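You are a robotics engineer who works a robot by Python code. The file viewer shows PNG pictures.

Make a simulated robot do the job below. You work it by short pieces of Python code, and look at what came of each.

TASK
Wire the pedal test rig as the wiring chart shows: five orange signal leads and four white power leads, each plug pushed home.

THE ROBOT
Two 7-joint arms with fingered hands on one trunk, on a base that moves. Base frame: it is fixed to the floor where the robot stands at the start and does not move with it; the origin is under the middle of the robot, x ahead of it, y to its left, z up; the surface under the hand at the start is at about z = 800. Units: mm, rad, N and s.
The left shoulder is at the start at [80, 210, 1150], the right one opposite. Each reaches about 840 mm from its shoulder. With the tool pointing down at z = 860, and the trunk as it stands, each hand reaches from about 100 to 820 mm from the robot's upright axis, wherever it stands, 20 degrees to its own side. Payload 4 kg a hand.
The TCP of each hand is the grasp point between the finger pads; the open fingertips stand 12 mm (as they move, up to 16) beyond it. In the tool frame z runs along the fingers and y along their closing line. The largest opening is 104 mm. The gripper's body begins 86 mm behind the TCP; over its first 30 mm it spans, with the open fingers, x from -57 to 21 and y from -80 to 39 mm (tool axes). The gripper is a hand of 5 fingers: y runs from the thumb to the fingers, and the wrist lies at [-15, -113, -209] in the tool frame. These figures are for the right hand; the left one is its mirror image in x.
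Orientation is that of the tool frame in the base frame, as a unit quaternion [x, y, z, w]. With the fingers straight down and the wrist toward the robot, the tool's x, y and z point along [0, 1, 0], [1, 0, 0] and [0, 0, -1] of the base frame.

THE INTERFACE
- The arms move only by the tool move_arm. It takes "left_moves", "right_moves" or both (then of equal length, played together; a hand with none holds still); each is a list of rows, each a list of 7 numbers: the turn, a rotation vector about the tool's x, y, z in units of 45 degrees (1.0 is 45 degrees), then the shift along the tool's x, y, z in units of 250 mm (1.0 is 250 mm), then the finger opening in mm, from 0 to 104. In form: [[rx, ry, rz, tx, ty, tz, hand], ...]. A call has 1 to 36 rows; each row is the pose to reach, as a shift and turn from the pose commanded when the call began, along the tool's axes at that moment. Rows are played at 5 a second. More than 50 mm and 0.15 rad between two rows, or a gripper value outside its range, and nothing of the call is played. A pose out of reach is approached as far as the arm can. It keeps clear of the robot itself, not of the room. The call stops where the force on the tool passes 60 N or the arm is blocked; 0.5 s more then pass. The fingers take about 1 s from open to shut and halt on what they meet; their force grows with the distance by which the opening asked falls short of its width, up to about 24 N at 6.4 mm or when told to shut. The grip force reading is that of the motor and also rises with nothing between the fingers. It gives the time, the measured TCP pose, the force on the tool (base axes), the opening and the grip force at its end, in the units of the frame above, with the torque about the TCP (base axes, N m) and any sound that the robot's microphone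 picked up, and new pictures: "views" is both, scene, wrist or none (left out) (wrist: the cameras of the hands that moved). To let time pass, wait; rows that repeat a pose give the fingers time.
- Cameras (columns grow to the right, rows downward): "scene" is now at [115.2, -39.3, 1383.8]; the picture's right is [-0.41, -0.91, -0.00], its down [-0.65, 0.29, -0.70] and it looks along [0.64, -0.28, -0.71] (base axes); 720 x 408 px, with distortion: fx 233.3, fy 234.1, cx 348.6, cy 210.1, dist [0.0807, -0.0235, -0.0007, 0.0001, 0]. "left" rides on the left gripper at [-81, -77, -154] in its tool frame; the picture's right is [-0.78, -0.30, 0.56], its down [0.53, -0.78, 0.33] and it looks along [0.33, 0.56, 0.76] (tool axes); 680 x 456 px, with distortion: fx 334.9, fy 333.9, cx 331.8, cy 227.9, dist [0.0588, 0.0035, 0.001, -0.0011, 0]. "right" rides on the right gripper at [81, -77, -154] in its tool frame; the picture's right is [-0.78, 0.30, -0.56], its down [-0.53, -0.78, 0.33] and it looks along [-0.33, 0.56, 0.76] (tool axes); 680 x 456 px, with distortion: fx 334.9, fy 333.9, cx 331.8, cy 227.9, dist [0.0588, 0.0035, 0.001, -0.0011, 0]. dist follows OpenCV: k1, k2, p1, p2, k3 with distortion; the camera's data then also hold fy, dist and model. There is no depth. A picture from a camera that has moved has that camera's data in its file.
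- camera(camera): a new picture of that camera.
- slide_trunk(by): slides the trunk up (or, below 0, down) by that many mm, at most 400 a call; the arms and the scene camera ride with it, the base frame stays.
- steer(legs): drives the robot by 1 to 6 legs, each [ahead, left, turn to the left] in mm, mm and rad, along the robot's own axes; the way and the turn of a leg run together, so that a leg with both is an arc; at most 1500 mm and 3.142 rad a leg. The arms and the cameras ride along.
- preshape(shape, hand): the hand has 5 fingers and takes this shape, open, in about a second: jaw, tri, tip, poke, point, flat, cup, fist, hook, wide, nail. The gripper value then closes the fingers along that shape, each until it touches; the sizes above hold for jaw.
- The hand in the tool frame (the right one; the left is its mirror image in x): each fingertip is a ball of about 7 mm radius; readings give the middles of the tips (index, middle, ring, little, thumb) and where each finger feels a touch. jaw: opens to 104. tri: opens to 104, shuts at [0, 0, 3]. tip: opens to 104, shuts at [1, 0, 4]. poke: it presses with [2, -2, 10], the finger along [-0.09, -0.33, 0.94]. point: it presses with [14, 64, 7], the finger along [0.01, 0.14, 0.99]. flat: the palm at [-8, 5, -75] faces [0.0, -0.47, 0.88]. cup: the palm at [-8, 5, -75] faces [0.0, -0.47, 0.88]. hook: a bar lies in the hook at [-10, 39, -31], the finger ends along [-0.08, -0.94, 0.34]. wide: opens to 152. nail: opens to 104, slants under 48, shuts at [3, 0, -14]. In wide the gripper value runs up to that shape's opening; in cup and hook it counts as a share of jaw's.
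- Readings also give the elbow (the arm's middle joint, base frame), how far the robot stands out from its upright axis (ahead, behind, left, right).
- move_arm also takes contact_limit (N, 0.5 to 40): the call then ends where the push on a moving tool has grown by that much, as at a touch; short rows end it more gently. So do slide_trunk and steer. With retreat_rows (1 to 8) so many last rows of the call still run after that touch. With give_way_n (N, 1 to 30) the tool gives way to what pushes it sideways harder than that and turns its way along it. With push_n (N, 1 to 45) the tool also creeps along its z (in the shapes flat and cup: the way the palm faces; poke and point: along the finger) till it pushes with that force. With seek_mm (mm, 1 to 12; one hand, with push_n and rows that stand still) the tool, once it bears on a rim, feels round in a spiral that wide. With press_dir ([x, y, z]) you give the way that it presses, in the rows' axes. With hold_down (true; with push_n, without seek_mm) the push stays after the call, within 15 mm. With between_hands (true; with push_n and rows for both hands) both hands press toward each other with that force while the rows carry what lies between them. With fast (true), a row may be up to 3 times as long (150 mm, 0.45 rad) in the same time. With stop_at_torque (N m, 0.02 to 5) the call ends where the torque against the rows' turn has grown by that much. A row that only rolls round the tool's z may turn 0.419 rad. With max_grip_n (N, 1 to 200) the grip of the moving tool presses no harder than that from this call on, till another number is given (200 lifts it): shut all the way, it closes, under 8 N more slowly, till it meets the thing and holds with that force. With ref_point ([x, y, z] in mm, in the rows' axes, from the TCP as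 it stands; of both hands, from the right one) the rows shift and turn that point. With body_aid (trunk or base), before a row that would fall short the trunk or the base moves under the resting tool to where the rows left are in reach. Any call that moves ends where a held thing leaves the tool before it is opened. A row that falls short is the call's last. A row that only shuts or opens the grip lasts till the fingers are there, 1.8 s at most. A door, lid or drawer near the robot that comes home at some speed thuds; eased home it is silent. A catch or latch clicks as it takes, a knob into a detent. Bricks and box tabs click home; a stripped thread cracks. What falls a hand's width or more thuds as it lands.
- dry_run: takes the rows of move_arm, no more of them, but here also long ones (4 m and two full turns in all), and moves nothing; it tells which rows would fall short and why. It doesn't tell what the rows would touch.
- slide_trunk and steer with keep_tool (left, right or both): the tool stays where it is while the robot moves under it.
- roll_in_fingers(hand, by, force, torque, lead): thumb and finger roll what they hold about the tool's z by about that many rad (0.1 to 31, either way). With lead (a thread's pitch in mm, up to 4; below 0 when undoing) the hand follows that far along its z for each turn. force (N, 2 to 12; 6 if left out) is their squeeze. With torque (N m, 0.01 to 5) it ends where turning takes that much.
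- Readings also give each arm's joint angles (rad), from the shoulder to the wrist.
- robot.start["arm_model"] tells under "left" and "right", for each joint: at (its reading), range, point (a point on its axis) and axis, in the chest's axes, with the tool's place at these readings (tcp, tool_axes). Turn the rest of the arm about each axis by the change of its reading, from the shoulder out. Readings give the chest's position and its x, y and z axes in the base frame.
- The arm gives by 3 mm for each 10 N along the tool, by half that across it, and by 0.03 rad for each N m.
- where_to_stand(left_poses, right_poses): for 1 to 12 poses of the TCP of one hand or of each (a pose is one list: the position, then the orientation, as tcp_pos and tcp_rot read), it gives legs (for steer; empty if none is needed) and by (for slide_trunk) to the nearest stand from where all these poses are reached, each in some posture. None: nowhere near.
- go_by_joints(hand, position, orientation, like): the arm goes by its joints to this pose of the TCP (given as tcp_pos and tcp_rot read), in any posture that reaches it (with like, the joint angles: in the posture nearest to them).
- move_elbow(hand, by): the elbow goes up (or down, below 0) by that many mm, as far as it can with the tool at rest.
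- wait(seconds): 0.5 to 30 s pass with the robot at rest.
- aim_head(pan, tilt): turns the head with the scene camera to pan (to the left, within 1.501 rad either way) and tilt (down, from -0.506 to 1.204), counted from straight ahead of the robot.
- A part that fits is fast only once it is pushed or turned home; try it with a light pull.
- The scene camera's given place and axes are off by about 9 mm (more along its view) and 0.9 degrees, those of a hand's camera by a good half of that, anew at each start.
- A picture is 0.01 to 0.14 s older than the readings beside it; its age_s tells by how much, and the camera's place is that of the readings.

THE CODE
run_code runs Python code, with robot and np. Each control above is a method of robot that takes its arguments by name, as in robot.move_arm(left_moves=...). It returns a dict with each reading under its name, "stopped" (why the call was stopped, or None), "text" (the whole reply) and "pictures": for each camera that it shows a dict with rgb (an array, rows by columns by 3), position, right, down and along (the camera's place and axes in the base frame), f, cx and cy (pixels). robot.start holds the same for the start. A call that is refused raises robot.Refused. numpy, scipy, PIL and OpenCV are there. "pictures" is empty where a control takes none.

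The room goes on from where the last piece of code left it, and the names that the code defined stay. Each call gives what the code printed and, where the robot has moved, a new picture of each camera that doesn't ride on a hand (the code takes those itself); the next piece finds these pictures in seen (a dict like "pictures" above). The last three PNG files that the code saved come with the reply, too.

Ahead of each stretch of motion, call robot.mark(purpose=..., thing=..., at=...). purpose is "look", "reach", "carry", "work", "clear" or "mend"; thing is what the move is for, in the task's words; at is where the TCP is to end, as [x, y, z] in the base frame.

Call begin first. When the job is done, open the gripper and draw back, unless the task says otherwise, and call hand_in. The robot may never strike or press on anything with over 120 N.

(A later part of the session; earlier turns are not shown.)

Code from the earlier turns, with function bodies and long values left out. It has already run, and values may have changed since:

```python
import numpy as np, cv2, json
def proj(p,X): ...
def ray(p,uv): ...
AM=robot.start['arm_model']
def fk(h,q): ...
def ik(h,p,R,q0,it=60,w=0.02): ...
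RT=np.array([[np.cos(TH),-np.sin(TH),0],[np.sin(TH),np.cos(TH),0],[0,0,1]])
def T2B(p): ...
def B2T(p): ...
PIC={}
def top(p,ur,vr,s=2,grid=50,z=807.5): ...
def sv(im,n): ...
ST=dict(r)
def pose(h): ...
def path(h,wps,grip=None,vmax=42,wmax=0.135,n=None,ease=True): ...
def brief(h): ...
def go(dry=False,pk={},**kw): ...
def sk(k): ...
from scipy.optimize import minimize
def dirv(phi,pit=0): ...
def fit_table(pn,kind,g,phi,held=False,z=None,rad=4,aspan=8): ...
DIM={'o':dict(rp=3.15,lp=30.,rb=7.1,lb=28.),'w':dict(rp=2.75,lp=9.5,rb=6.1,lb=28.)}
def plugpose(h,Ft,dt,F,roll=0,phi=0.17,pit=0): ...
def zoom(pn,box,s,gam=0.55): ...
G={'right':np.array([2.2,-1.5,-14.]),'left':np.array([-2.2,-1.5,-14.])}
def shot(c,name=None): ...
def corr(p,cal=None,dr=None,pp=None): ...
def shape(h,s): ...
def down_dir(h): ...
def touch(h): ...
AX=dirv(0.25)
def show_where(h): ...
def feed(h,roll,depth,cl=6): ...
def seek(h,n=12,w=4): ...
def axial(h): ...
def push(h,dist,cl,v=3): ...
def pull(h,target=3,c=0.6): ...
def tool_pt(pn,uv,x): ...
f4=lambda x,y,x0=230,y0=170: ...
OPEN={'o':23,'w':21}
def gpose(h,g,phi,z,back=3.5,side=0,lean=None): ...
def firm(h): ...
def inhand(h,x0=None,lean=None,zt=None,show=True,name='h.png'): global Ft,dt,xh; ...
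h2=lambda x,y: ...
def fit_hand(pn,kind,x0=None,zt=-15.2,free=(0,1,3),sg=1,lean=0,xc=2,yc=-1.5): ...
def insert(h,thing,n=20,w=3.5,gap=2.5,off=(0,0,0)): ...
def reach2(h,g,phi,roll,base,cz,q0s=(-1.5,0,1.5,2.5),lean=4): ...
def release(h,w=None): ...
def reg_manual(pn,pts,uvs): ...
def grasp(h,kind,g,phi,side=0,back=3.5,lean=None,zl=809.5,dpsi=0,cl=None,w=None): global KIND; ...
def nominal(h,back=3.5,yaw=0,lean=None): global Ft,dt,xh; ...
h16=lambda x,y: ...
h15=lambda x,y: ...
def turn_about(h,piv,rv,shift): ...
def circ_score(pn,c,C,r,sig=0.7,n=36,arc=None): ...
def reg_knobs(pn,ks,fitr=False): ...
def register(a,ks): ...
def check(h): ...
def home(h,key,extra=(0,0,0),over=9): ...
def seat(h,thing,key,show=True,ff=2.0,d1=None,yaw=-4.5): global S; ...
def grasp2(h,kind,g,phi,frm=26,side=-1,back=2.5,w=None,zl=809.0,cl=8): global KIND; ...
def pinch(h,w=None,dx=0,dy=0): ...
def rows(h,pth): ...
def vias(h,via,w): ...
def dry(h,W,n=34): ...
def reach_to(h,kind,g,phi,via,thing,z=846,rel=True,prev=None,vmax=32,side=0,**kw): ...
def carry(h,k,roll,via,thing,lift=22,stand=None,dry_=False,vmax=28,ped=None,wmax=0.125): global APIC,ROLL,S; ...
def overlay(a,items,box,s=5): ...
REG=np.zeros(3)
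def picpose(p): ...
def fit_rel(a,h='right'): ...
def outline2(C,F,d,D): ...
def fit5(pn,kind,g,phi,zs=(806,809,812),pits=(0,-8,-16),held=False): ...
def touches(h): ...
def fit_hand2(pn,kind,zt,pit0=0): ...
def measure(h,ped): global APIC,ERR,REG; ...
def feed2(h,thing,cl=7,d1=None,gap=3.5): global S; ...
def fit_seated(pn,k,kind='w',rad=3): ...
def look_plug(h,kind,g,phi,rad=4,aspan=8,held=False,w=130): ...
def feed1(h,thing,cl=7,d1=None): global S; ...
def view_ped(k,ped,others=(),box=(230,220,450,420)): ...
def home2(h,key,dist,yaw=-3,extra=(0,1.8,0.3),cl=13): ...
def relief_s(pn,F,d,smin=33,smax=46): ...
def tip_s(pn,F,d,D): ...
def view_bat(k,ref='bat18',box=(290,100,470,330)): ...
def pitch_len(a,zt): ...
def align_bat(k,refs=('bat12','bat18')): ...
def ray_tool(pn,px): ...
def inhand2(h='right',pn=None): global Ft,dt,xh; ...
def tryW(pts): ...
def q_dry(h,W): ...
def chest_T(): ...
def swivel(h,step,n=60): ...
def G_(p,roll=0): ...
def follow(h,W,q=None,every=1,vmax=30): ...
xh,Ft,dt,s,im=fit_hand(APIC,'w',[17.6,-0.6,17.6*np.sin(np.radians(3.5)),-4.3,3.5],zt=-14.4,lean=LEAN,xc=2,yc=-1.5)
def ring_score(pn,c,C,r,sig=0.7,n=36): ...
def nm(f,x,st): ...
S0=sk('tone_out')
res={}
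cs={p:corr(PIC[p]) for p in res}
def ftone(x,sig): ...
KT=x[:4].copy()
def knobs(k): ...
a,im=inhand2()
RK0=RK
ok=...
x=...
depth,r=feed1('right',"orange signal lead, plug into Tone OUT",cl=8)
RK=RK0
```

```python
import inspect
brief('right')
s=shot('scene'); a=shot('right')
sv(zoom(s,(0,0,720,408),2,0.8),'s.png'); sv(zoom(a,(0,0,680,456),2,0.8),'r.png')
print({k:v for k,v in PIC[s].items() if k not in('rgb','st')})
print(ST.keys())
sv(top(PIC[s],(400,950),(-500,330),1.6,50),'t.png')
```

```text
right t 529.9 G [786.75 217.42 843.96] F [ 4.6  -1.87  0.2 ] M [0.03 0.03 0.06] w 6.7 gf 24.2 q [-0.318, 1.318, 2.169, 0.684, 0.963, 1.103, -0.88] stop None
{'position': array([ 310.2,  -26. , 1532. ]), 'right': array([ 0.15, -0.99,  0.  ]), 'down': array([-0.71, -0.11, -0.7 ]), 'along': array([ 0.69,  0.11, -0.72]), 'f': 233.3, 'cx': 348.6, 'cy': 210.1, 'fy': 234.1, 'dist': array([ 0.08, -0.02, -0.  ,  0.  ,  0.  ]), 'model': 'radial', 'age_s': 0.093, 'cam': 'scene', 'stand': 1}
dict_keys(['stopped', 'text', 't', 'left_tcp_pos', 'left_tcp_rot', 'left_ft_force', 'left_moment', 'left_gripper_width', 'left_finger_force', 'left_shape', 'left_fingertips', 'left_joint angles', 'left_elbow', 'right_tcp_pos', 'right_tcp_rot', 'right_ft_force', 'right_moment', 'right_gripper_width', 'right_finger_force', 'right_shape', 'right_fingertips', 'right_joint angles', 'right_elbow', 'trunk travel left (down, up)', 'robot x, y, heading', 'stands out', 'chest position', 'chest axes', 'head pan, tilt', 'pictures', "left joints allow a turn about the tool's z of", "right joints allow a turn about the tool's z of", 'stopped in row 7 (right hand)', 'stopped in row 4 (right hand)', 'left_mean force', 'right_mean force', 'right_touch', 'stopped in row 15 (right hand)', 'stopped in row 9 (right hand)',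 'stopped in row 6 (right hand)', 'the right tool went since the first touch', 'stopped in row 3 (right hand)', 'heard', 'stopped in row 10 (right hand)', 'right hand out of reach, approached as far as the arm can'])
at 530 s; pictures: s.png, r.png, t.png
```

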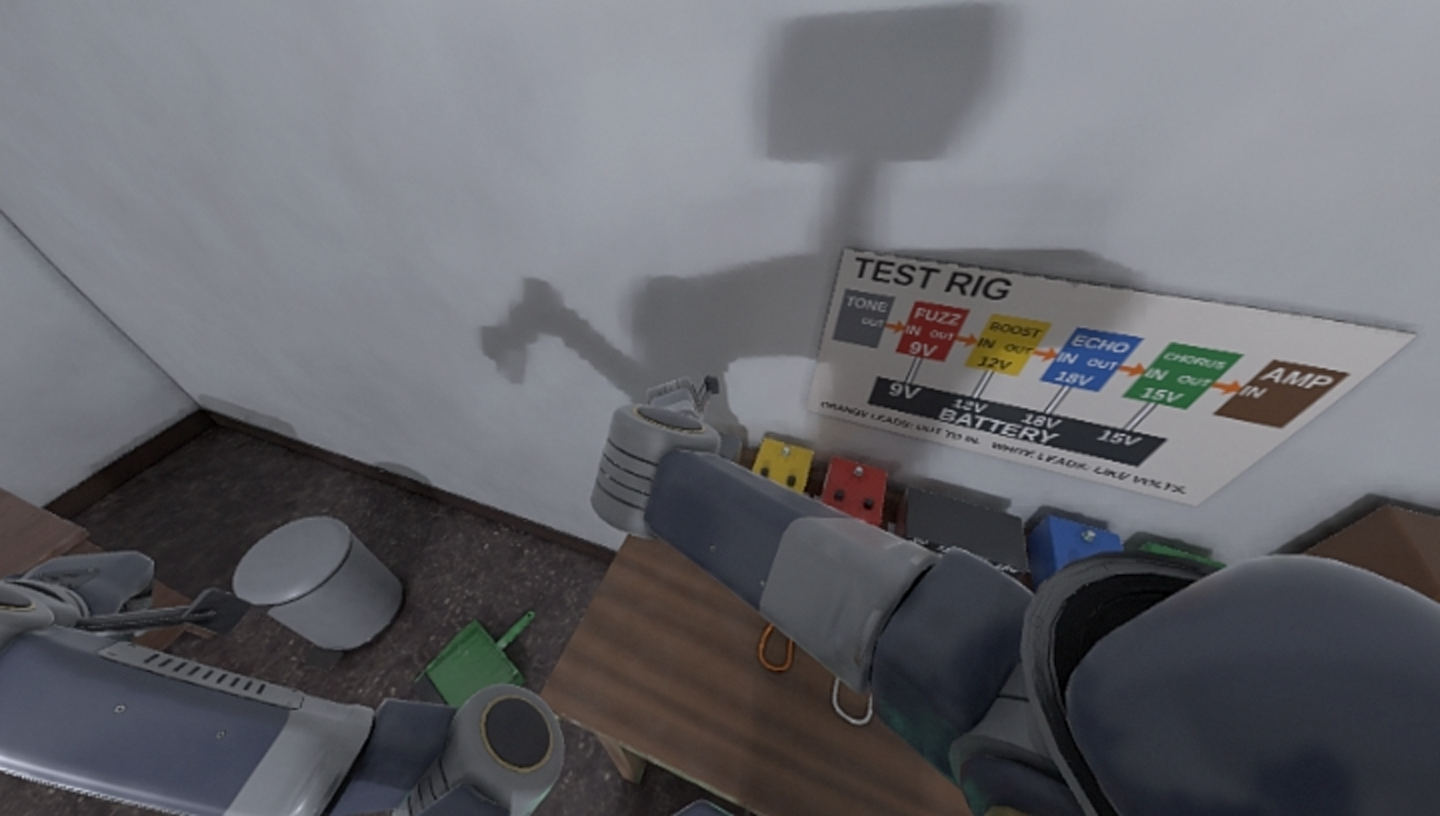

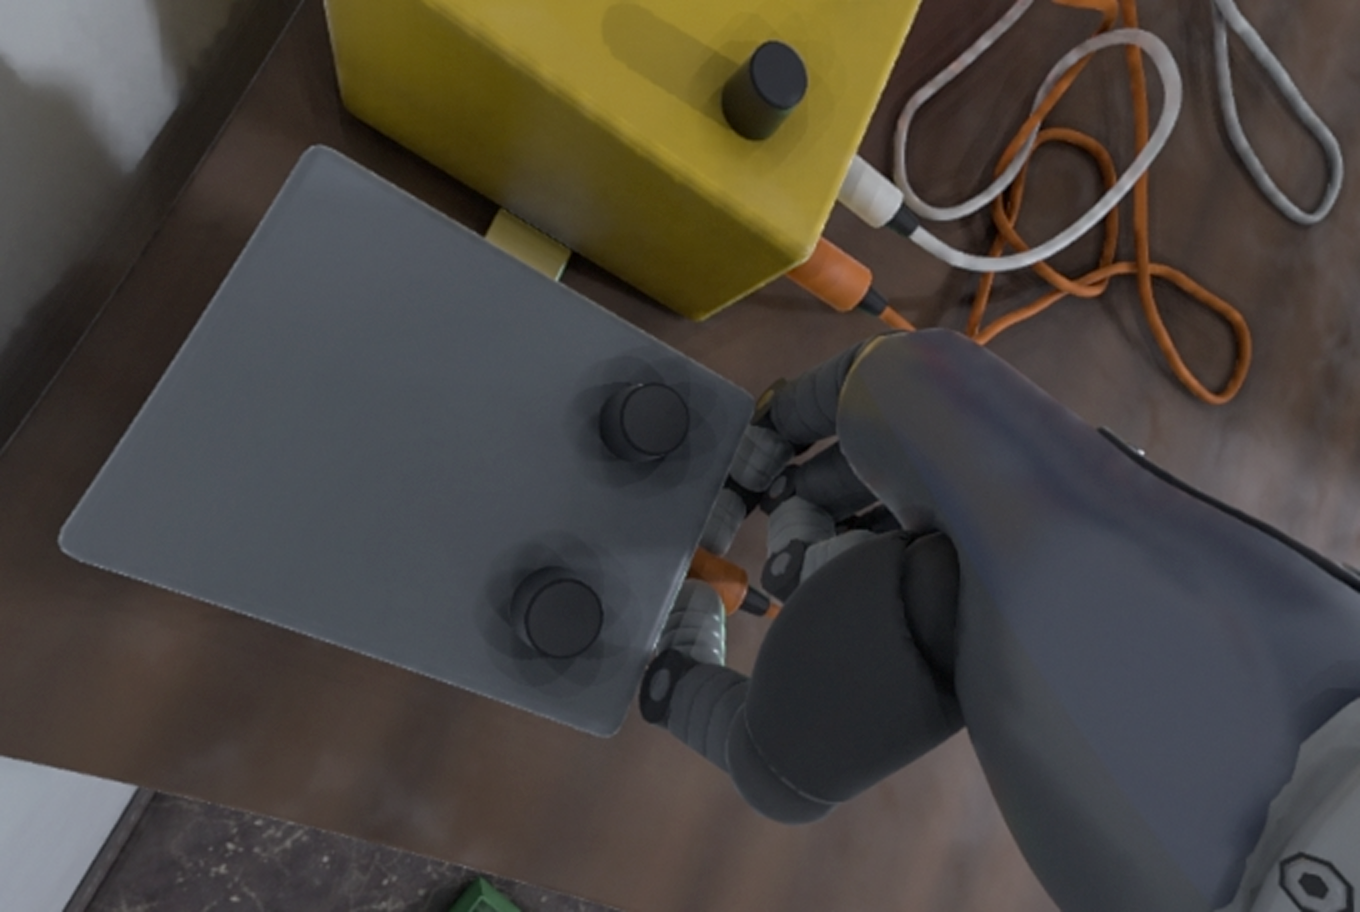

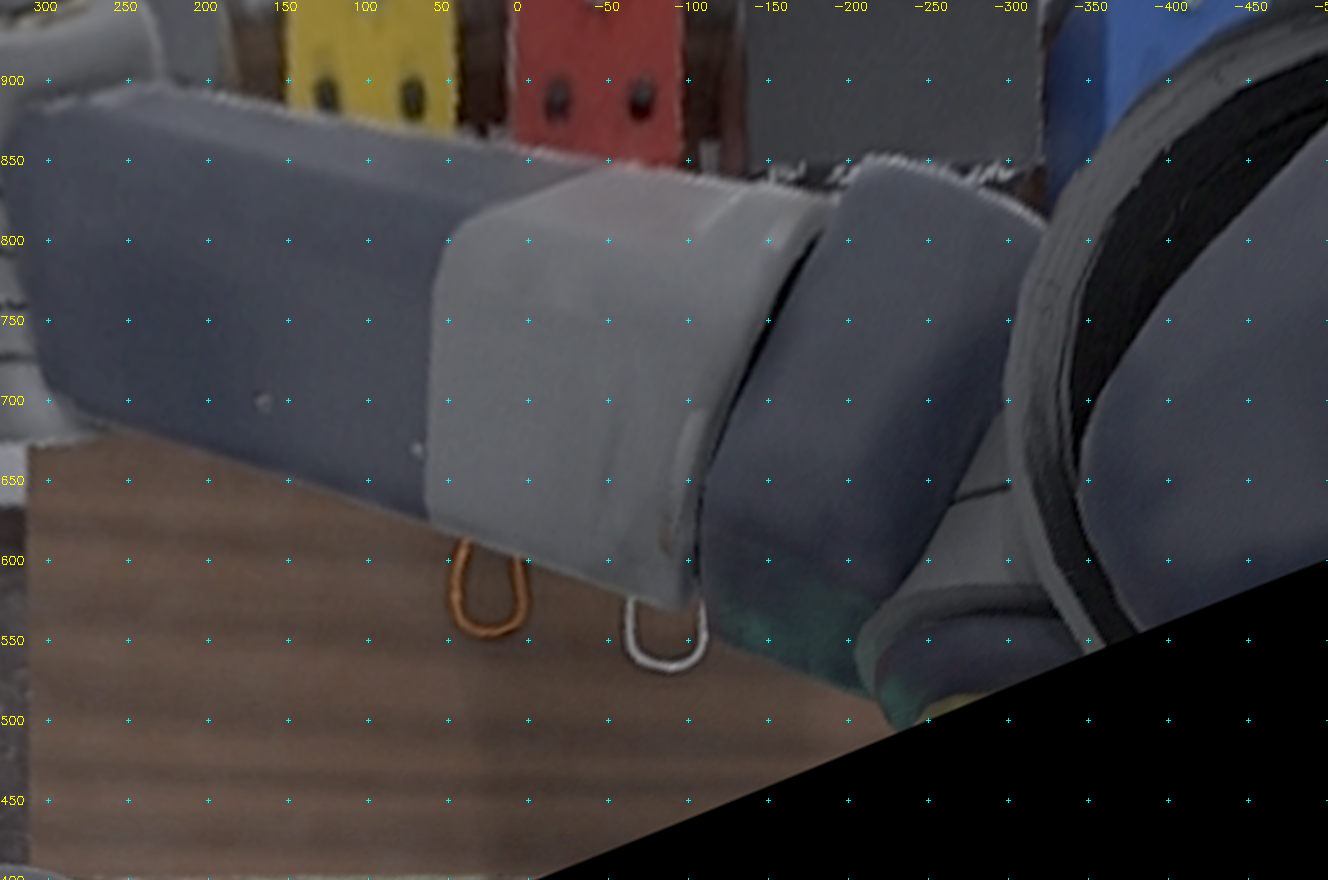

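```python
print(list(PIC.keys())[-25:])
h='right'; KIND='o'
p0,R0=pose(h); up=[(p0-R0[:,2]*22-AX*6,R0,20)]
for name,via in [('A',[(730,170,900,20,10),(680,-70,900,60,0),(590,-250,880,90,0)]),
                 ('B',[(730,170,900,20,10),(620,-50,900,70,0),(540,-220,880,93,0)]),
                 ('C',[(730,170,900,20,10),(700,-70,900,40,0),(620,-300,885,85,0)]),
                 ('D',[(720,170,900,30,10),(620,20,900,85,0),(550,-200,880,95,0)])]:
    W=up+vias(h,via,OPEN['o'])+[gpose(h,(528,-265),93,848,2.5)+(OPEN['o'],)]
    print(name,len(path(h,W,vmax=32)),q_dry(h,W+[gpose(h,(528,-265),93,806)+(OPEN['o'],)]))
    follow(h,W,every=4)
```

```text
['right153', 'right154', 'right155', 'right156', 'right157', 'right158', 'scene159', 'right160', 'right161', 'right162', 'right163', 'right164', 'right165', 'right166', 'right167', 'right168', 'right169', 'right170', 'right171', 'right172', 'right173', 'right174', 'right175', 'scene176', 'right177']
A 23 (False, '20 rows: right hand would fall short: row 13, 14, 15, 16, 17, 18, 19, 20 (row 13: joint 5 at its end (1 is at the shoulder); short by 32.0 mm and 0.07 rad; another postur')
[784. 215. 852.] [-0.36  1.27  2.01  0.71  1.15  1.16 -0.93] err 0.0 margin 0.56 elbow [ 509.  165. 1220.]
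[733. 174. 900.] [-0.74  1.2   1.76  1.18  1.37  1.22 -1.43] err 0.0 margin 0.78 elbow [ 398.  175. 1195.]
[707.  79. 900.] [-1.    1.09  1.89  1.65  1.63  0.97 -2.01] err 0.0 margin 0.67 elbow [ 331.  152. 1166.]
[686. -49. 900.] [-1.29  0.74  2.2   2.03  2.39  0.93 -2.72] err 0.1 margin 0.28 elbow [ 289.   71. 1086.]
[ 646. -169.  895.] [-1.78  0.58  2.57  2.24  2.86  0.96 -3.  ] err 132.4 margin 0.00 elbow [ 249.  -18. 1058.]
[ 583. -254.  877.] [-1.87  0.69  2.57  2.49  2.86  0.85 -3.  ] err 282.9 margin 0.00 elbow [ 220.  -20. 1079.]
[ 528. -267.  848.] [-1.87  0.8   2.57  2.57  2.86  0.64 -3.  ] err 362.2 margin 0.00 elbow [ 201.  -10. 1101.]
B 22 (False, '19 rows: right hand would fall short: row 14, 15, 16, 17, 18, 19 (row 14: joint 2, 5 at its end (1 is at the shoulder); short by 8.0 mm and 0.017 rad; another posture of ')
[784. 215. 852.] [-0.36  1.27  2.01  0.71  1.15  1.16 -0.93] err 0.0 margin 0.56 elbow [ 509.  165. 1220.]
[734. 174. 900.] [-0.74  1.2   1.76  1.17  1.37  1.22 -1.43] err 0.0 margin 0.78 elbow [ 399.  175. 1195.]
[681.  85. 900.] [-1.12  1.1   1.95  1.72  1.67  0.93 -2.06] err 0.0 margin 0.62 elbow [ 300.  143. 1169.]
[629. -31. 900.] [-1.59  0.87  2.44  2.15  2.51  0.81 -2.83] err 0.1 margin 0.13 elbow [ 224.   51. 1119.]
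[ 575. -139.  894.] [-1.87  0.82  2.57  2.41  2.86  0.81 -3.  ] err 172.9 margin 0.00 elbow [ 197.   -8. 1107.]
[ 534. -242.  869.] [-1.87  0.8   2.57  2.57  2.86  0.72 -3.  ] err 316.7 margin 0.00 elbow [ 200.   -9. 1103.]
[ 528. -267.  848.] [-1.87  0.8   2.57  2.57  2.86  0.64 -3.  ] err 363.0 margin 0.00 elbow [ 201.  -10. 1101.]
C 28 (True, '24 rows: every row is in reach')
[784. 215. 851.] [-0.36  1.27  2.01  0.7   1.15  1.16 -0.93] err 0.0 margin 0.56 elbow [ 509.  164. 1220.]
[736. 179. 898.] [-0.72  1.21  1.75  1.14  1.38  1.24 -1.38] err 0.0 margin 0.77 elbow [ 405.  176. 1196.]
[718. 101. 900.] [-0.9   1.11  1.81  1.49  1.5   1.1  -1.74] err 0.0 margin 0.75 elbow [ 355.  161. 1171.]
[708. -15. 900.] [-0.99  0.99  1.99  1.83  1.83  0.9  -2.23] err 0.0 margin 0.57 elbow [ 337.  140. 1142.]
[ 689. -130.  899.] [-1.19  0.62  2.31  2.06  2.58  0.97 -2.84] err 0.1 margin 0.16 elbow [ 319.   59. 1064.]
[ 657. -255.  893.] [-1.31  0.37  2.57  2.1   2.86  1.02 -3.  ] err 62.7 margin 0.00 elbow [ 335.   -4. 1026.]
[ 606. -299.  881.] [-1.8   0.53  2.57  2.31  2.86  0.9  -3.  ] err 280.6 margin 0.00 elbow [ 258.  -28. 1050.]
[ 528. -267.  848.] [-1.87  0.79  2.57  2.57  2.86  0.64 -3.  ] err 362.8 margin 0.00 elbow [ 201.  -10. 1101.]
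[ 528. -267.  848.] [-1.87  0.79  2.57  2.57  2.86  0.64 -3.  ] err 362.8 margin 0.00 elbow [ 201.  -10. 1101.]
D 25 (False, '23 rows: right hand would fall short: row 18, 19, 20, 21, 22, 23 (row 18: joint 2, 5 at its end (1 is at the shoulder); short by 31.0 mm and 0.017 rad; another posture of')
[784. 215. 852.] [-0.36  1.27  2.01  0.71  1.15  1.16 -0.93] err 0.0 margin 0.56 elbow [ 509.  165. 1220.]
[741. 185. 895.] [-0.71  1.2   1.76  1.15  1.41  1.2  -1.44] err 0.0 margin 0.81 elbow [ 407.  176. 1196.]
[689. 135. 900.] [-1.08  1.1   1.86  1.6   1.63  0.97 -2.03] err 0.0 margin 0.70 elbow [ 308.  146. 1168.]
[635.  49. 900.] [-1.59  0.88  2.22  2.04  2.35  0.84 -2.79] err 0.1 margin 0.21 elbow [ 223.   48. 1117.]
[594. -50. 897.] [-1.87  0.8   2.57  2.28  2.86  0.83 -3.  ] err 78.9 margin 0.00 elbow [ 201.  -10. 1101.]
[ 561. -163.  886.] [-1.87  0.78  2.57  2.47  2.86  0.8  -3.  ] err 219.2 margin 0.00 elbow [ 203.  -11. 1098.]
[ 530. -261.  852.] [-1.87  0.8   2.57  2.57  2.86  0.66 -3.  ] err 351.5 margin 0.00 elbow [ 201.  -10. 1101.]
[ 528. -267.  848.] [-1.87  0.79  2.57  2.57  2.86  0.63 -3.  ] err 363.8 margin 0.00 elbow [ 201.  -10. 1101.]
at 530 s; pictures: scene
```

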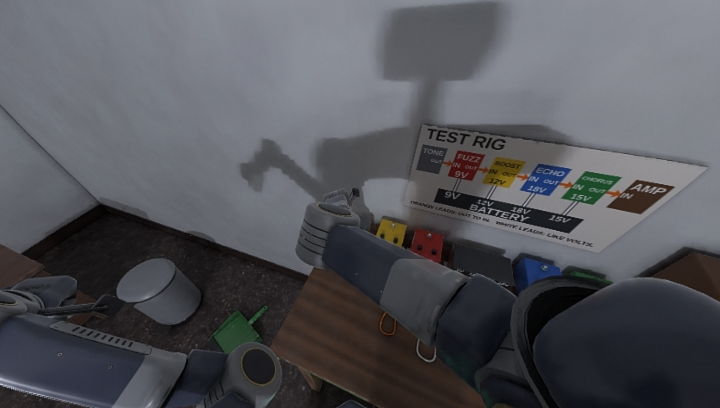

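```python
c,Z=chest_T(); rg=np.array(AM[h]['range'])
def ikT(p,R,q0,it=150):
    c,Z=chest_T(); q,e,er,pts=ik(h,Z.T@(T2B(p)-c),Z.T@RT@R,q0,it); return q,e,B2T(c+Z@pts[3])
def fkT(q):
    c,Z=chest_T(); p,R,pts,_=fk(h,q); return B2T(c+Z@p),RT.T@Z@R,np.array([B2T(c+Z@x) for x in pts])
pS,RS=G_((735,175,930,15,10))[:2]
qS,e,el=ikT(pS,RS,ST['right_joint angles'],12); print('start',np.round(qS,2),e,el)
rng=np.random.default_rng(0)
for tgt in [(535,-262,920,93,0),(700,-70,930,20,0),(640,-200,930,60,0)]:
    pE,RE=G_(tgt)[:2]; sols=[]
    for i in range(60):
        q,e,el=ikT(pE,RE,rng.uniform(rg[:,0],rg[:,1]))
        m=np.minimum(q-rg[:,0],rg[:,1]-q).min()
        if e<1 and not any(np.abs(q-s[0]).max()<0.35 for s in sols): sols.append((q,m,el))
    print(tgt)
    for q,m,el in sols:
        zs=[];dev=[]
        for t in np.linspace(0,1,21):
            p,R,pts=fkT(qS+(q-qS)*t); zs.append(p[2]); d=pE-pS; s_=np.clip((p-pS)@d/(d@d),0,1); dev.append(np.linalg.norm(p-pS-s_*d))
        print('  ',np.round(q,2),'m %.2f'%m,'elbow',np.round(el),'minz %.0f maxdev %.0f dq %.2f'%(min(zs),max(dev),np.abs(q-qS).max()))
```

```text
start [-0.69  1.41  1.95  1.19  1.07  1.15 -1.34] 0.03788384679022168 [ 413.64  191.28 1258.34]
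(535, -262, 920, 93, 0)
   [ 0.27  0.44  2.27  2.08  0.3  -2.01 -1.7 ] m 0.00 elbow [ 520.  -25. 1034.] minz 894 maxdev 281 dq 3.16
   [ 0.07  0.36  2.39  2.08 -2.73  1.97  1.56] m 0.04 elbow [ 487.  -18. 1024.] minz 906 maxdev 353 dq 3.80
   [ 0.82 -0.63  0.97  2.08  1.06 -1.32 -0.91] m 0.48 elbow [ 221.  -83. 1064.] minz 906 maxdev 390 dq 2.48
   [1.26 1.4  2.36 2.08 2.3  1.65 0.27] m 0.20 elbow [ 677. -230. 1262.] minz 874 maxdev 103 dq 1.95
   [ 0.82 -0.63  0.97  2.08 -2.09  1.33  2.23] m 0.48 elbow [ 222.  -83. 1063.] minz 906 maxdev 437 dq 3.56
   [-1.65  0.31 -2.52  2.08 -2.32  1.67  1.98] m 0.04 elbow [ 332.  -29. 1019.] minz 906 maxdev 773 dq 4.47
(700, -70, 930, 20, 0)
   [-0.27  0.03  0.55  1.9  -0.71 -1.89  1.51] m 0.11 elbow [ 393. -108.  999.] minz 914 maxdev 337 dq 3.05
   [ 0.08  0.03  0.18  1.9   2.45  1.9  -1.62] m 0.11 elbow [ 395. -111.  999.] minz 916 maxdev 161 dq 1.76
   [-0.93  0.93  1.9   1.9  -1.38 -1.1   1.07] m 0.66 elbow [ 353.  133. 1126.] minz 907 maxdev 195 dq 2.45
   [ 0.42  0.03 -0.16  1.9  -0.69 -1.91  1.53] m 0.10 elbow [ 396. -114.  999.] minz 916 maxdev 441 dq 3.06
   [-0.57  1.53  2.29  1.9   1.17  0.42 -1.97] m 0.28 elbow [ 454.  190. 1300.] minz 904 maxdev 27 dq 0.73
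   [-0.87  1.06  1.97  1.9   1.68  0.96 -2.1 ] m 0.60 elbow [ 365.  157. 1160.] minz 883 maxdev 35 dq 0.76
   [ 1.05  1.58 -2.34  1.9  -2.02  1.48 -0.09] m 0.23 elbow [ 691. -198. 1317.] minz 916 maxdev 802 dq 4.28
   [-1.52 -0.16  1.67  1.9  -0.53 -1.99  1.67] m 0.01 elbow [ 422. -154. 1003.] minz 850 maxdev 135 dq 3.15
   [-1.71 -0.97  1.22  1.9  -2.65  2.01 -0.58] m 0.00 elbow [ 595. -273. 1136.] minz 871 maxdev 331 dq 3.72
   [ 1.3   1.23 -2.07  1.9   0.79 -1.84  2.81] m 0.17 elbow [ 646. -263. 1209.] minz 916 maxdev 804 dq 4.15
   [-0.58  0.04  0.87  1.9   2.42  1.88 -1.64] m 0.12 elbow [ 391. -104.  999.] minz 900 maxdev 59 dq 1.37
   [-1.54 -0.13  1.71  1.9   2.59  1.98 -1.5 ] m 0.03 elbow [ 418. -147. 1002.] minz 822 maxdev 123 dq 1.54
(640, -200, 930, 60, 0)
   [ 0.7  -0.51  0.38  2.25  0.04 -1.13  0.36] m 0.32 elbow [ 242. -114. 1047.] minz 916 maxdev 404 dq 2.28
   [-0.37  0.94  2.39  2.25 -0.   -1.16 -1.03] m 0.17 elbow [ 495.  128. 1134.] minz 909 maxdev 170 dq 2.31
at 530 s; pictures: none, as the robot has not moved
```

```python
viaC=[(730,170,900,20,10),(700,-70,900,40,0),(620,-300,885,85,0)]
def trial(W,label):
    ok,t=q_dry(h,W); print(label,ok,t)
for nm,via in [('C',viaC),('C2',[(735,170,900,15,10),(715,-70,900,30,0),(650,-270,890,65,0),(560,-290,870,88,0)]),('C3',[(735,170,900,15,10),(700,-70,900,40,0),(610,-270,885,85,0)])]:
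    W=up+vias(h,via,OPEN['o'])+[gpose(h,(528,-265),93,848,2.5)+(OPEN['o'],)]
    print(nm); r=go(right=W,pk=dict(vmax=32),dry=True)
    W2=W+[gpose(h,(528,-265),93,806)+(0,),gpose(h,(528,-265),93,850)+(0,)]
    trial(W2+[G_((620,-330,880,45,-10)),G_((740,-348,850,0,-24)),G_((787,-348,843,0,-24))],' echo_in')
    trial(W2+[G_((620,-300,885,70,0)),G_((700,-70,890,25,10)),G_((740,62,850,0,25)),G_((787,62,843,0,25))],' boost wide')
    trial(W2+[G_((600,-150,885,60,0)),G_((680,0,890,25,10)),G_((740,62,850,0,25)),G_((787,62,843,0,25))],' boost direct')
```

```text
C
28 rows; every row is in reach
right fingertips at the last pose, as now bent (base frame): [[465.0, -370.0, 848.0], [452.0, -383.0, 892.0], [447.0, -400.0, 898.0], [444.0, -412.0, 902.0], [444.0, -367.0, 850.0]]
 echo_in True 40 rows: every row is in reach
 boost wide True 41 rows: every row is in reach
 boost direct False 41 rows: right hand would fall short: row 24, 25, 26, 27, 28, 29, 30, 31, 32, 33, 34, 35, 36 (row 24: joint 3 at its end (1 is at the shoulder); short by 18.0 mm and 0.07
C2
25 rows; every row is in reach
right fingertips at the last pose, as now bent (base frame): [[465.0, -370.0, 848.0], [452.0, -383.0, 892.0], [447.0, -400.0, 898.0], [444.0, -412.0, 902.0], [444.0, -367.0, 850.0]]
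 echo_in True 39 rows: every row is in reach
 boost wide True 39 rows: every row is in reach
 boost direct False 39 rows: right hand would fall short: row 24, 25, 26, 27, 28, 29, 30, 31, 32, 33, 34, 35, 36 (row 24: joint 3 at its end (1 is at the shoulder); short by 30.0 mm and 0.10
C3
25 rows; every row is in reach
right fingertips at the last pose, as now bent (base frame): [[465.0, -370.0, 848.0], [452.0, -383.0, 892.0], [447.0, -400.0, 898.0], [444.0, -412.0, 902.0], [444.0, -367.0, 850.0]]
 echo_in True 37 rows: every row is in reach
 boost wide True 39 rows: every row is in reach
 boost direct False 37 rows: right hand would fall short: row 23, 24, 25, 26, 27, 28, 29, 30, 31, 32, 33, 34, 35, 36 (row 23: joint 3 at its end (1 is at the shoulder); short by 17.0 mm and
at 530 s; pictures: scene
```

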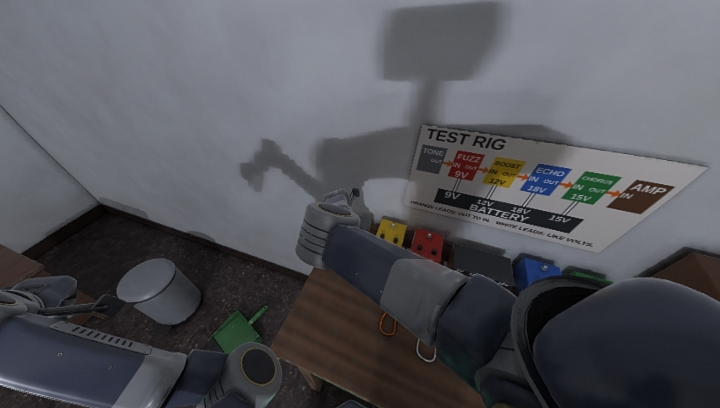

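```python
via=[(735,170,900,15,10),(700,-70,905,40,0),(610,-270,890,85,0)]
res=reach_to('right','o',(528,-265),93,via,'orange lead Boost OUT to Echo IN, first plug',z=852,prev='plug in Tone OUT',vmax=32,rad=10,aspan=16,w=200,side=0)
print(res); a=list(PIC)[-1]; sv(zoom(a,(0,0,680,456),2,0.7),'r.png')
```

```text
23 rows: every row is in reach
right fingertips at the last pose, as now bent (base frame): [[465.0, -370.0, 806.0], [451.0, -384.0, 850.0], [447.0, -401.0, 856.0], [444.0, -413.0, 860.0], [444.0, -368.0, 808.0]]
right t 532.0 G [786.05 218.39 844.16] F [0.54 0.32 0.4 ] M [-0.01  0.01  0.04] w 20.7 gf 0.0 q [-0.312, 1.316, 2.168, 0.675, 0.963, 1.107, -0.878] stop None
   >> left_mean force: [0.09, 0.24, 0.01] | right_mean force: [0.12, -0.65, -0.23] | right joints allow a turn about the tool's z of: [1.047, -4.887]
   tips [[3.8, 18.3, -13.9], [3.7, -18.2, -14.9]]
right t 538.0 G [ 521.9  -266.    852.22] F [ 0.04 -1.12  0.1 ] M [ 0.01 -0.02  0.03] w 22.4 gf 0.1 q [0.34, 0.485, 2.377, 1.89, 0.239, -1.857, -1.929] stop None
   >> right joints allow a turn about the tool's z of: [0.524, -0.524]
right178 plug [ 540.96 -261.59  806.8 ] phi 85.8 score 0.61 off [-0.12 -0.31 -0.  ]
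(array([ 540.96, -261.59,  806.8 ]), np.float64(85.77055931329271))
at 538 s; pictures: scene, a.png, r.png
```

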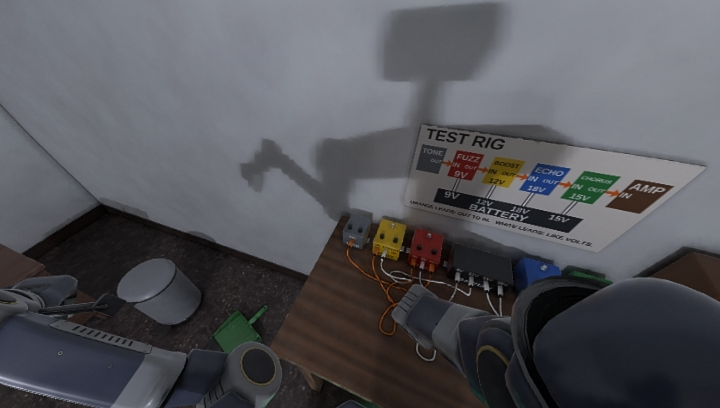

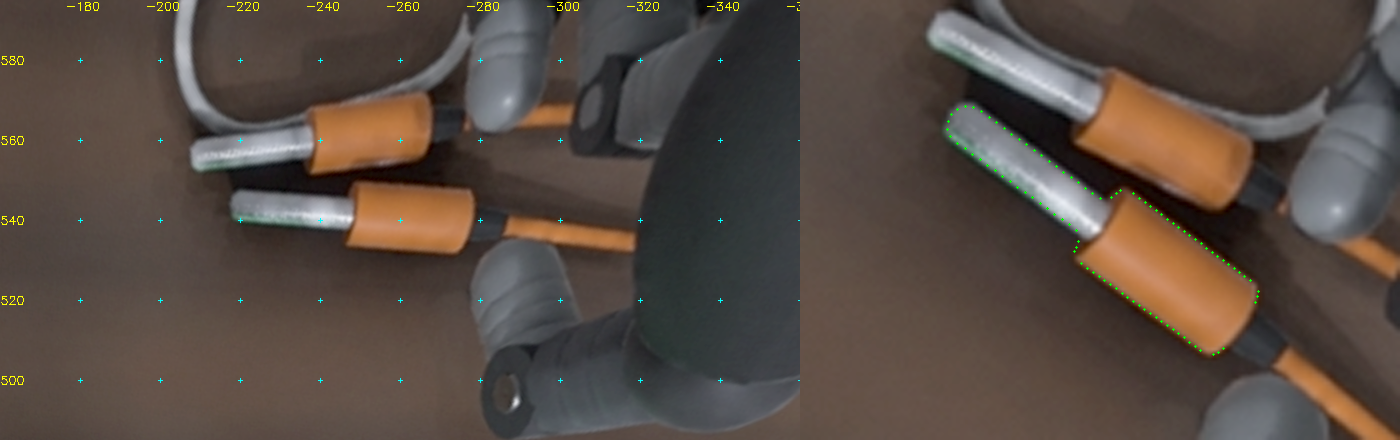

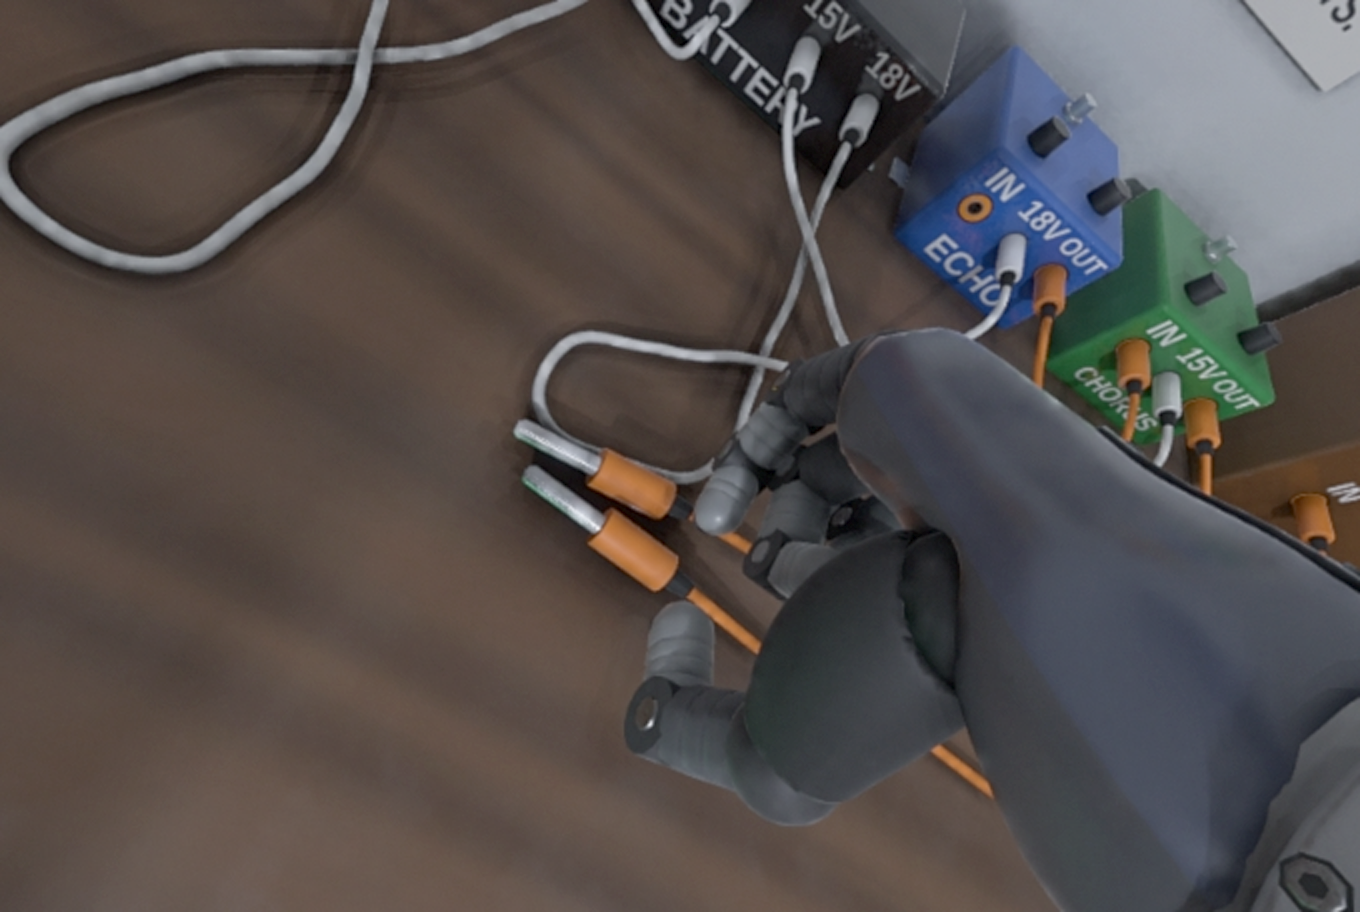

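```python
print(DIM['o'],OPEN,G['right'])
gb,pb=res
ga,pa,s=fit_table(a,'o',np.array([561.5,-252]),97,rad=4,aspan=8,held=False); print(ga,pa,s)
for back,side in [(12.5,-4.5),(11,-4.8),(9,-5)]:
    p,R=gpose(h,gb,pb,808.5,back,side); I=p+R@np.array([3.8,18.3,-13.9]); T_=p+R@np.array([3.7,-18.2,-14.9])
    for nm,g_,p_ in [('b',gb,pb),('a',ga,pa)]:
        d=dirv(p_); e=I-g_; print(back,side,nm,'along %.1f across %.1f'%(e@d,np.cross(d,e)[2]))
sv(top(PIC[a],(480,800),(-450,-50),3.3,50,z=803),'t.png')
s_=shot('scene'); sv(zoom(s_,(310,190,560,400),5,0.7),'s.png')
```

```text
{'rp': 3.15, 'lp': 30.0, 'rb': 7.1, 'lb': 28.0} {'o': 23, 'w': 21} [  2.2  -1.5 -14. ]
[ 561.81 -251.44  806.8 ] 97.33947908798086 0.5397843094371048
12.5 -4.5 b along -10.9 across -15.3
12.5 -4.5 a along -21.2 across 9.2
11 -4.8 b along -9.4 across -15.0
11 -4.8 a along -19.6 across 9.2
9 -5 b along -7.4 across -14.8
9 -5 a along -17.6 across 9.0
at 538 s; pictures: t.png, s.png
```

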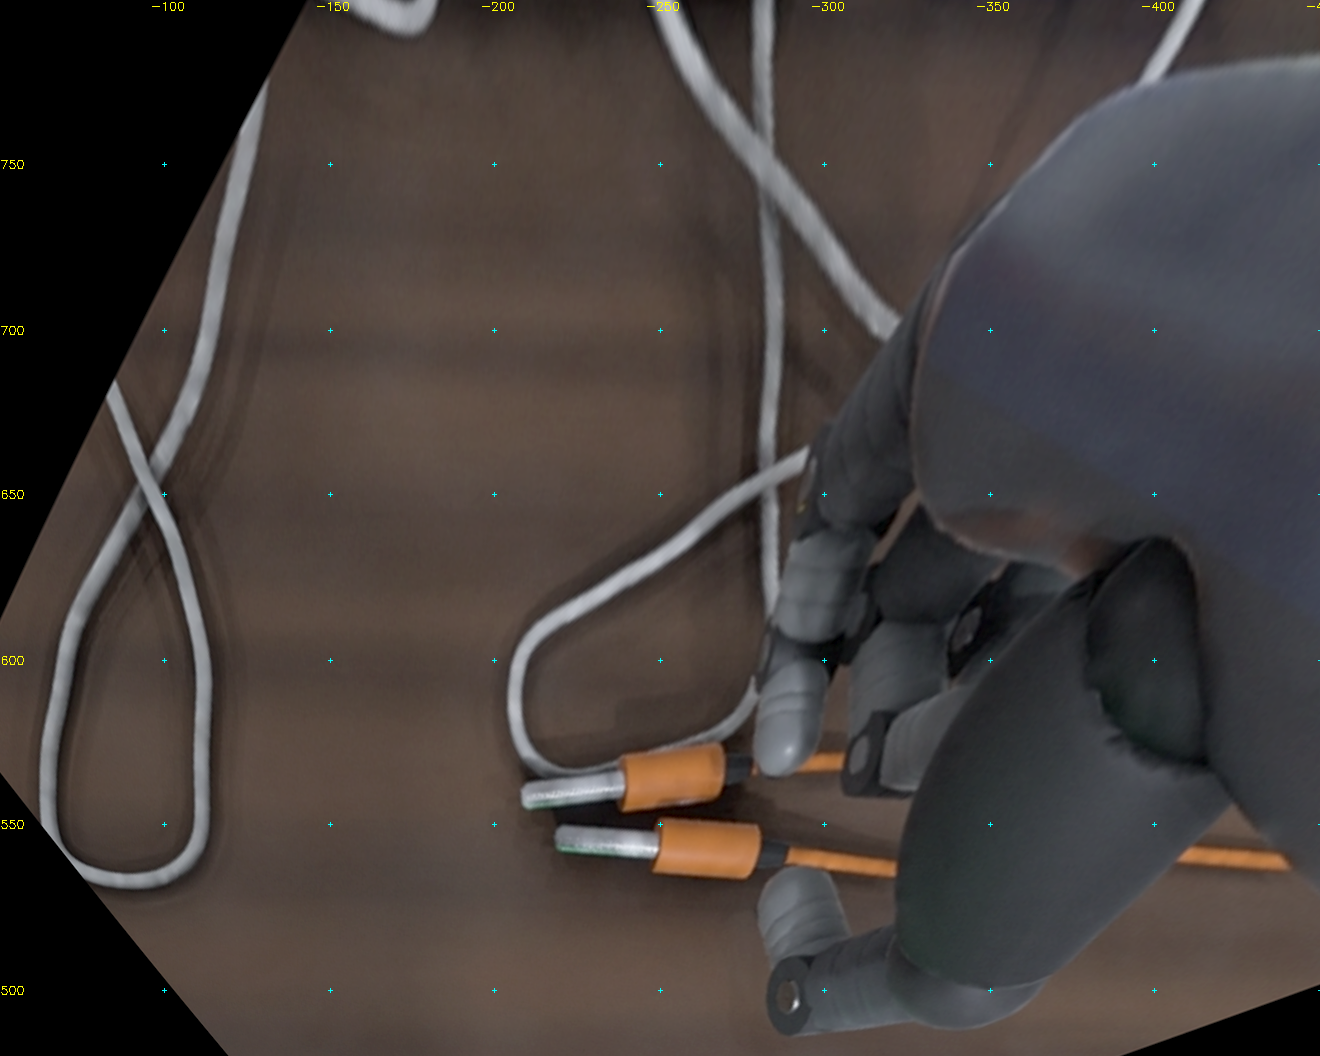

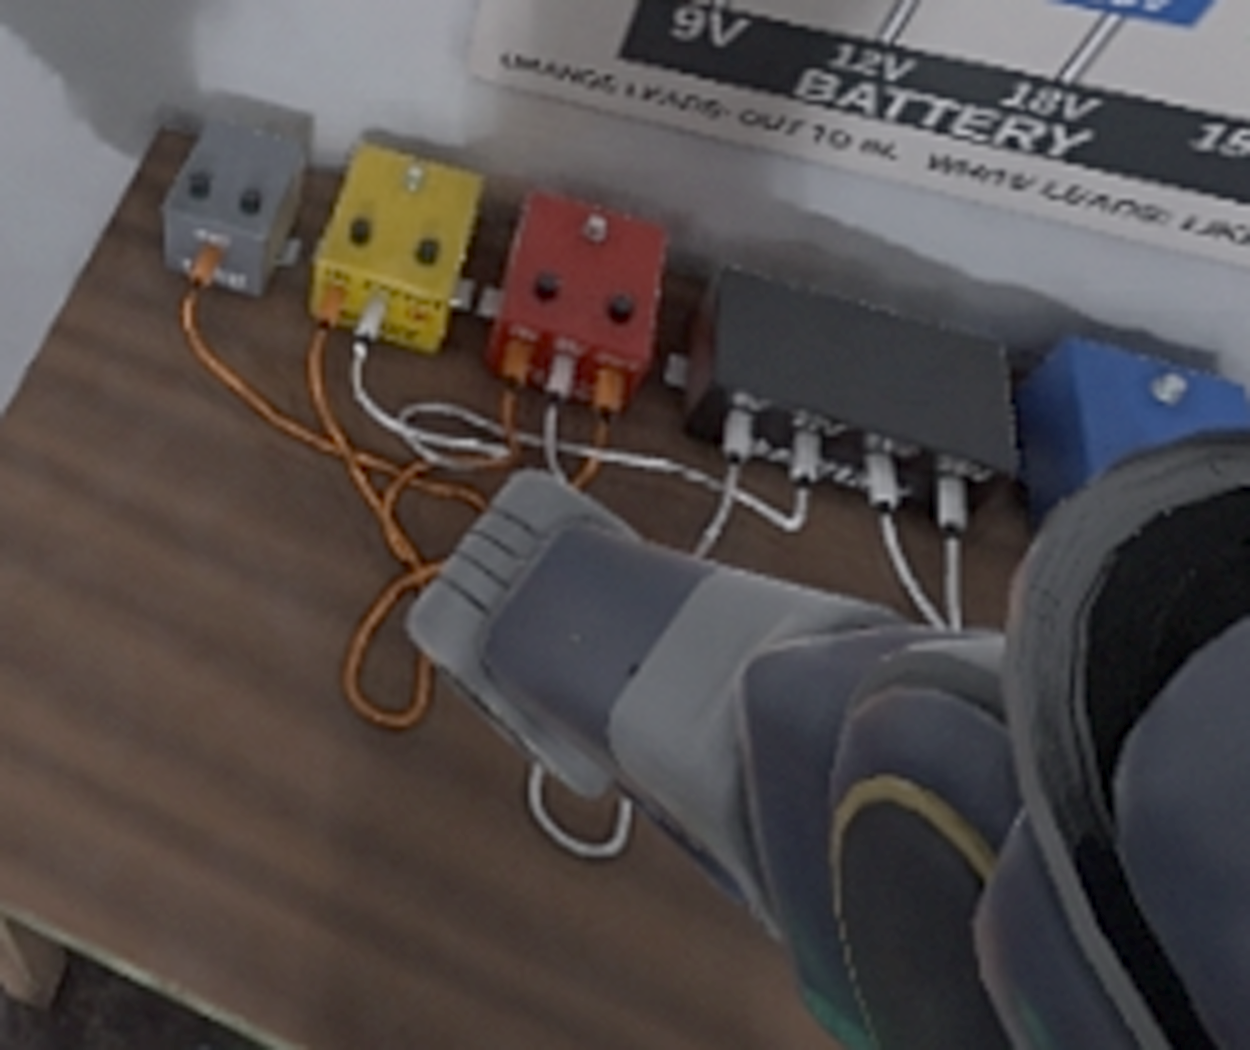

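```python
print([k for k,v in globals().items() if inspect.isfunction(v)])
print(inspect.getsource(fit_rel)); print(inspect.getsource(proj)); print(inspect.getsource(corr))
sv(zoom(a,(300,170,450,380),5,0.7),'r.png')
```

```text
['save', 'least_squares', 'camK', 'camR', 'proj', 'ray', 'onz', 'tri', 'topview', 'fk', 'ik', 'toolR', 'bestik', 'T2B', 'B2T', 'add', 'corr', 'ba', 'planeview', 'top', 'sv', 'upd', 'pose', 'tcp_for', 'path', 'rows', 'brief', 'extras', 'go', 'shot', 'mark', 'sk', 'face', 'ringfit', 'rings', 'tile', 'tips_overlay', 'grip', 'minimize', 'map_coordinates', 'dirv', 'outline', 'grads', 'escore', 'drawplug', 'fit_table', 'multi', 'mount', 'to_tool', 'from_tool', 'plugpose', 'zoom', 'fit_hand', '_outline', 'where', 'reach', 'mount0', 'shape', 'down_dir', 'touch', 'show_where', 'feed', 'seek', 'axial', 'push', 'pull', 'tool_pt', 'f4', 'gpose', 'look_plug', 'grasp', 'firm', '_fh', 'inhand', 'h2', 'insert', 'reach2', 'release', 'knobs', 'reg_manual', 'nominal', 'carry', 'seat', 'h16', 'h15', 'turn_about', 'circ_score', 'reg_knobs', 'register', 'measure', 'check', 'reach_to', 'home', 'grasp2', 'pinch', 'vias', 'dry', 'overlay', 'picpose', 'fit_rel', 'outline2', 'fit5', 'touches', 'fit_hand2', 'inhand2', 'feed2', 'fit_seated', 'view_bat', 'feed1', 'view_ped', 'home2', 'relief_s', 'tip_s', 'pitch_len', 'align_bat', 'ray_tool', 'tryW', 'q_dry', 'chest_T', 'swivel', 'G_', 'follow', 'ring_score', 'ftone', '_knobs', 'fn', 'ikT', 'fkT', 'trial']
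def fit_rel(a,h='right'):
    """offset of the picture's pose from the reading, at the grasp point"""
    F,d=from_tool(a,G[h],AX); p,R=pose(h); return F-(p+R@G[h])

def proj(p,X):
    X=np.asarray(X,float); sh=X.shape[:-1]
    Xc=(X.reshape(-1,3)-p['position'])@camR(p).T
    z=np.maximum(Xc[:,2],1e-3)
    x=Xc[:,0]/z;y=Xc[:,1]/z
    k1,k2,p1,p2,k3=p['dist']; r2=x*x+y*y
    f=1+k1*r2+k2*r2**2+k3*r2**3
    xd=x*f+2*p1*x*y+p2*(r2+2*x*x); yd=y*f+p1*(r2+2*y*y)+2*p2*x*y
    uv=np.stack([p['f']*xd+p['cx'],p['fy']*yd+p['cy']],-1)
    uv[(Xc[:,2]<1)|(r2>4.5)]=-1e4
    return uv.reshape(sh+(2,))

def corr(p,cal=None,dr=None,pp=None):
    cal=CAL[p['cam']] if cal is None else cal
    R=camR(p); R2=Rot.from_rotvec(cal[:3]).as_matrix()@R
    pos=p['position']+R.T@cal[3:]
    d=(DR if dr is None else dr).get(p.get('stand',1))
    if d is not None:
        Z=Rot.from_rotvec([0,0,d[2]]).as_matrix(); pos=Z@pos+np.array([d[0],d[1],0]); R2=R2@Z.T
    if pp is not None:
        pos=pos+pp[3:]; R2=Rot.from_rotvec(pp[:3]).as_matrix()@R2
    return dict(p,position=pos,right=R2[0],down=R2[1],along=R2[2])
at 538 s; pictures: r.png
```

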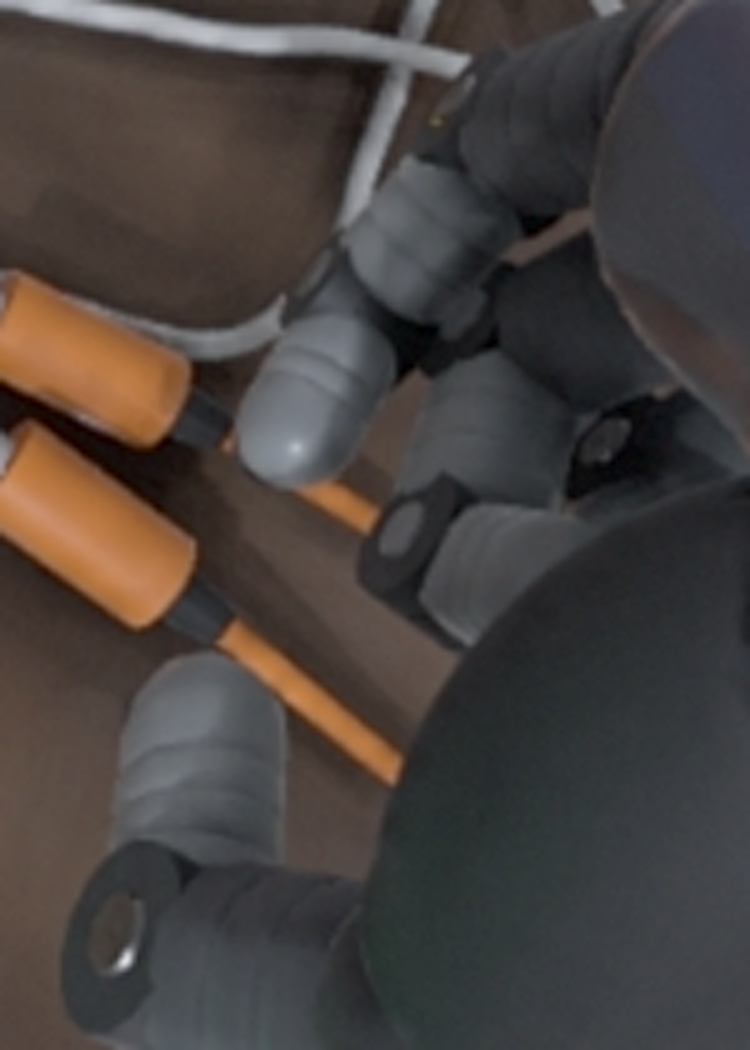

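```python
c=corr(PIC[a]); p0,R0=pose(h)
def raytool(px):
    d=ray(c,px); d=d[1] if isinstance(d,tuple) else d
    d=np.array(d).reshape(-1)[:3]
    return R0.T@(B2T(c['position'])-p0), R0.T@B2T(d)
for nm,px,xp in [('idx tip',(300,428),3.8),('idx DIP side',(310,290),10.5),('idx DIP ctr',(358,310),3.8),('idx PIP side',(455,105),11.5),('th tip',(205,735),3.7),('th IP side',(118,935),12),('mid DIP side',(403,535),-6)]:
    o,d=raytool(np.array([300+px[0]/5-.5,170+px[1]/5-.5])); t=(xp-o[0])/d[0]; print(nm,o+t*d)
print(ST['right_fingertips'])
```

```text
idx tip [  3.8   16.83 -17.37]
idx DIP side [ 10.5   30.03 -21.74]
idx DIP ctr [  3.8   31.71 -21.79]
idx PIP side [ 11.5   47.08 -41.01]
th tip [  3.7  -19.72 -17.31]
th IP side [ 12.   -43.06 -27.31]
mid DIP side [ -6.     6.22 -27.29]
[[3.3, 19.2, -14.5], [-7.9, -3.8, -48.5], [-25.1, -6.5, -54.8], [-36.5, -7.8, -62.5], [3.0, -18.9, -15.4]]
at 538 s; pictures: none, as the robot has not moved
```

```python
PH=88
W1=[gpose(h,gb,pb,826,21.5,-2)+(14,),gpose(h,gb,pb,809.8,21.5,-2)+(14,)]
g2=gb+np.array([-27,-2,0])
W2=[gpose(h,g2,pb+2,811,21.5,-2)+(0,)]
W3=[gpose(h,g2,pb+2,807,2.3,0)+(0,),gpose(h,g2,pb+2,840,2.3,0)+(0,)]
go(right=W1+W2+W3,pk=dict(vmax=10),dry=True)
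trial(W1+W2+W3+[G_((620,-330,880,45,-10)),G_((740,-348,850,0,-24)),G_((787,-348,843,0,-24))],' echo_in')
trial(W1+W2+W3+[G_((620,-300,885,70,0)),G_((700,-70,890,25,10)),G_((740,62,850,0,25)),G_((787,62,843,0,25))],' boost wide')
```

```text
18 rows; every row is in reach
right fingertips at the last pose, as now bent (base frame): [[467.0, -373.0, 839.0], [441.0, -380.0, 872.0], [434.0, -397.0, 878.0], [430.0, -407.0, 884.0], [430.0, -364.0, 840.0]]
 echo_in True 18 rows: every row is in reach
 boost wide True 21 rows: every row is in reach
at 538 s; pictures: scene
```

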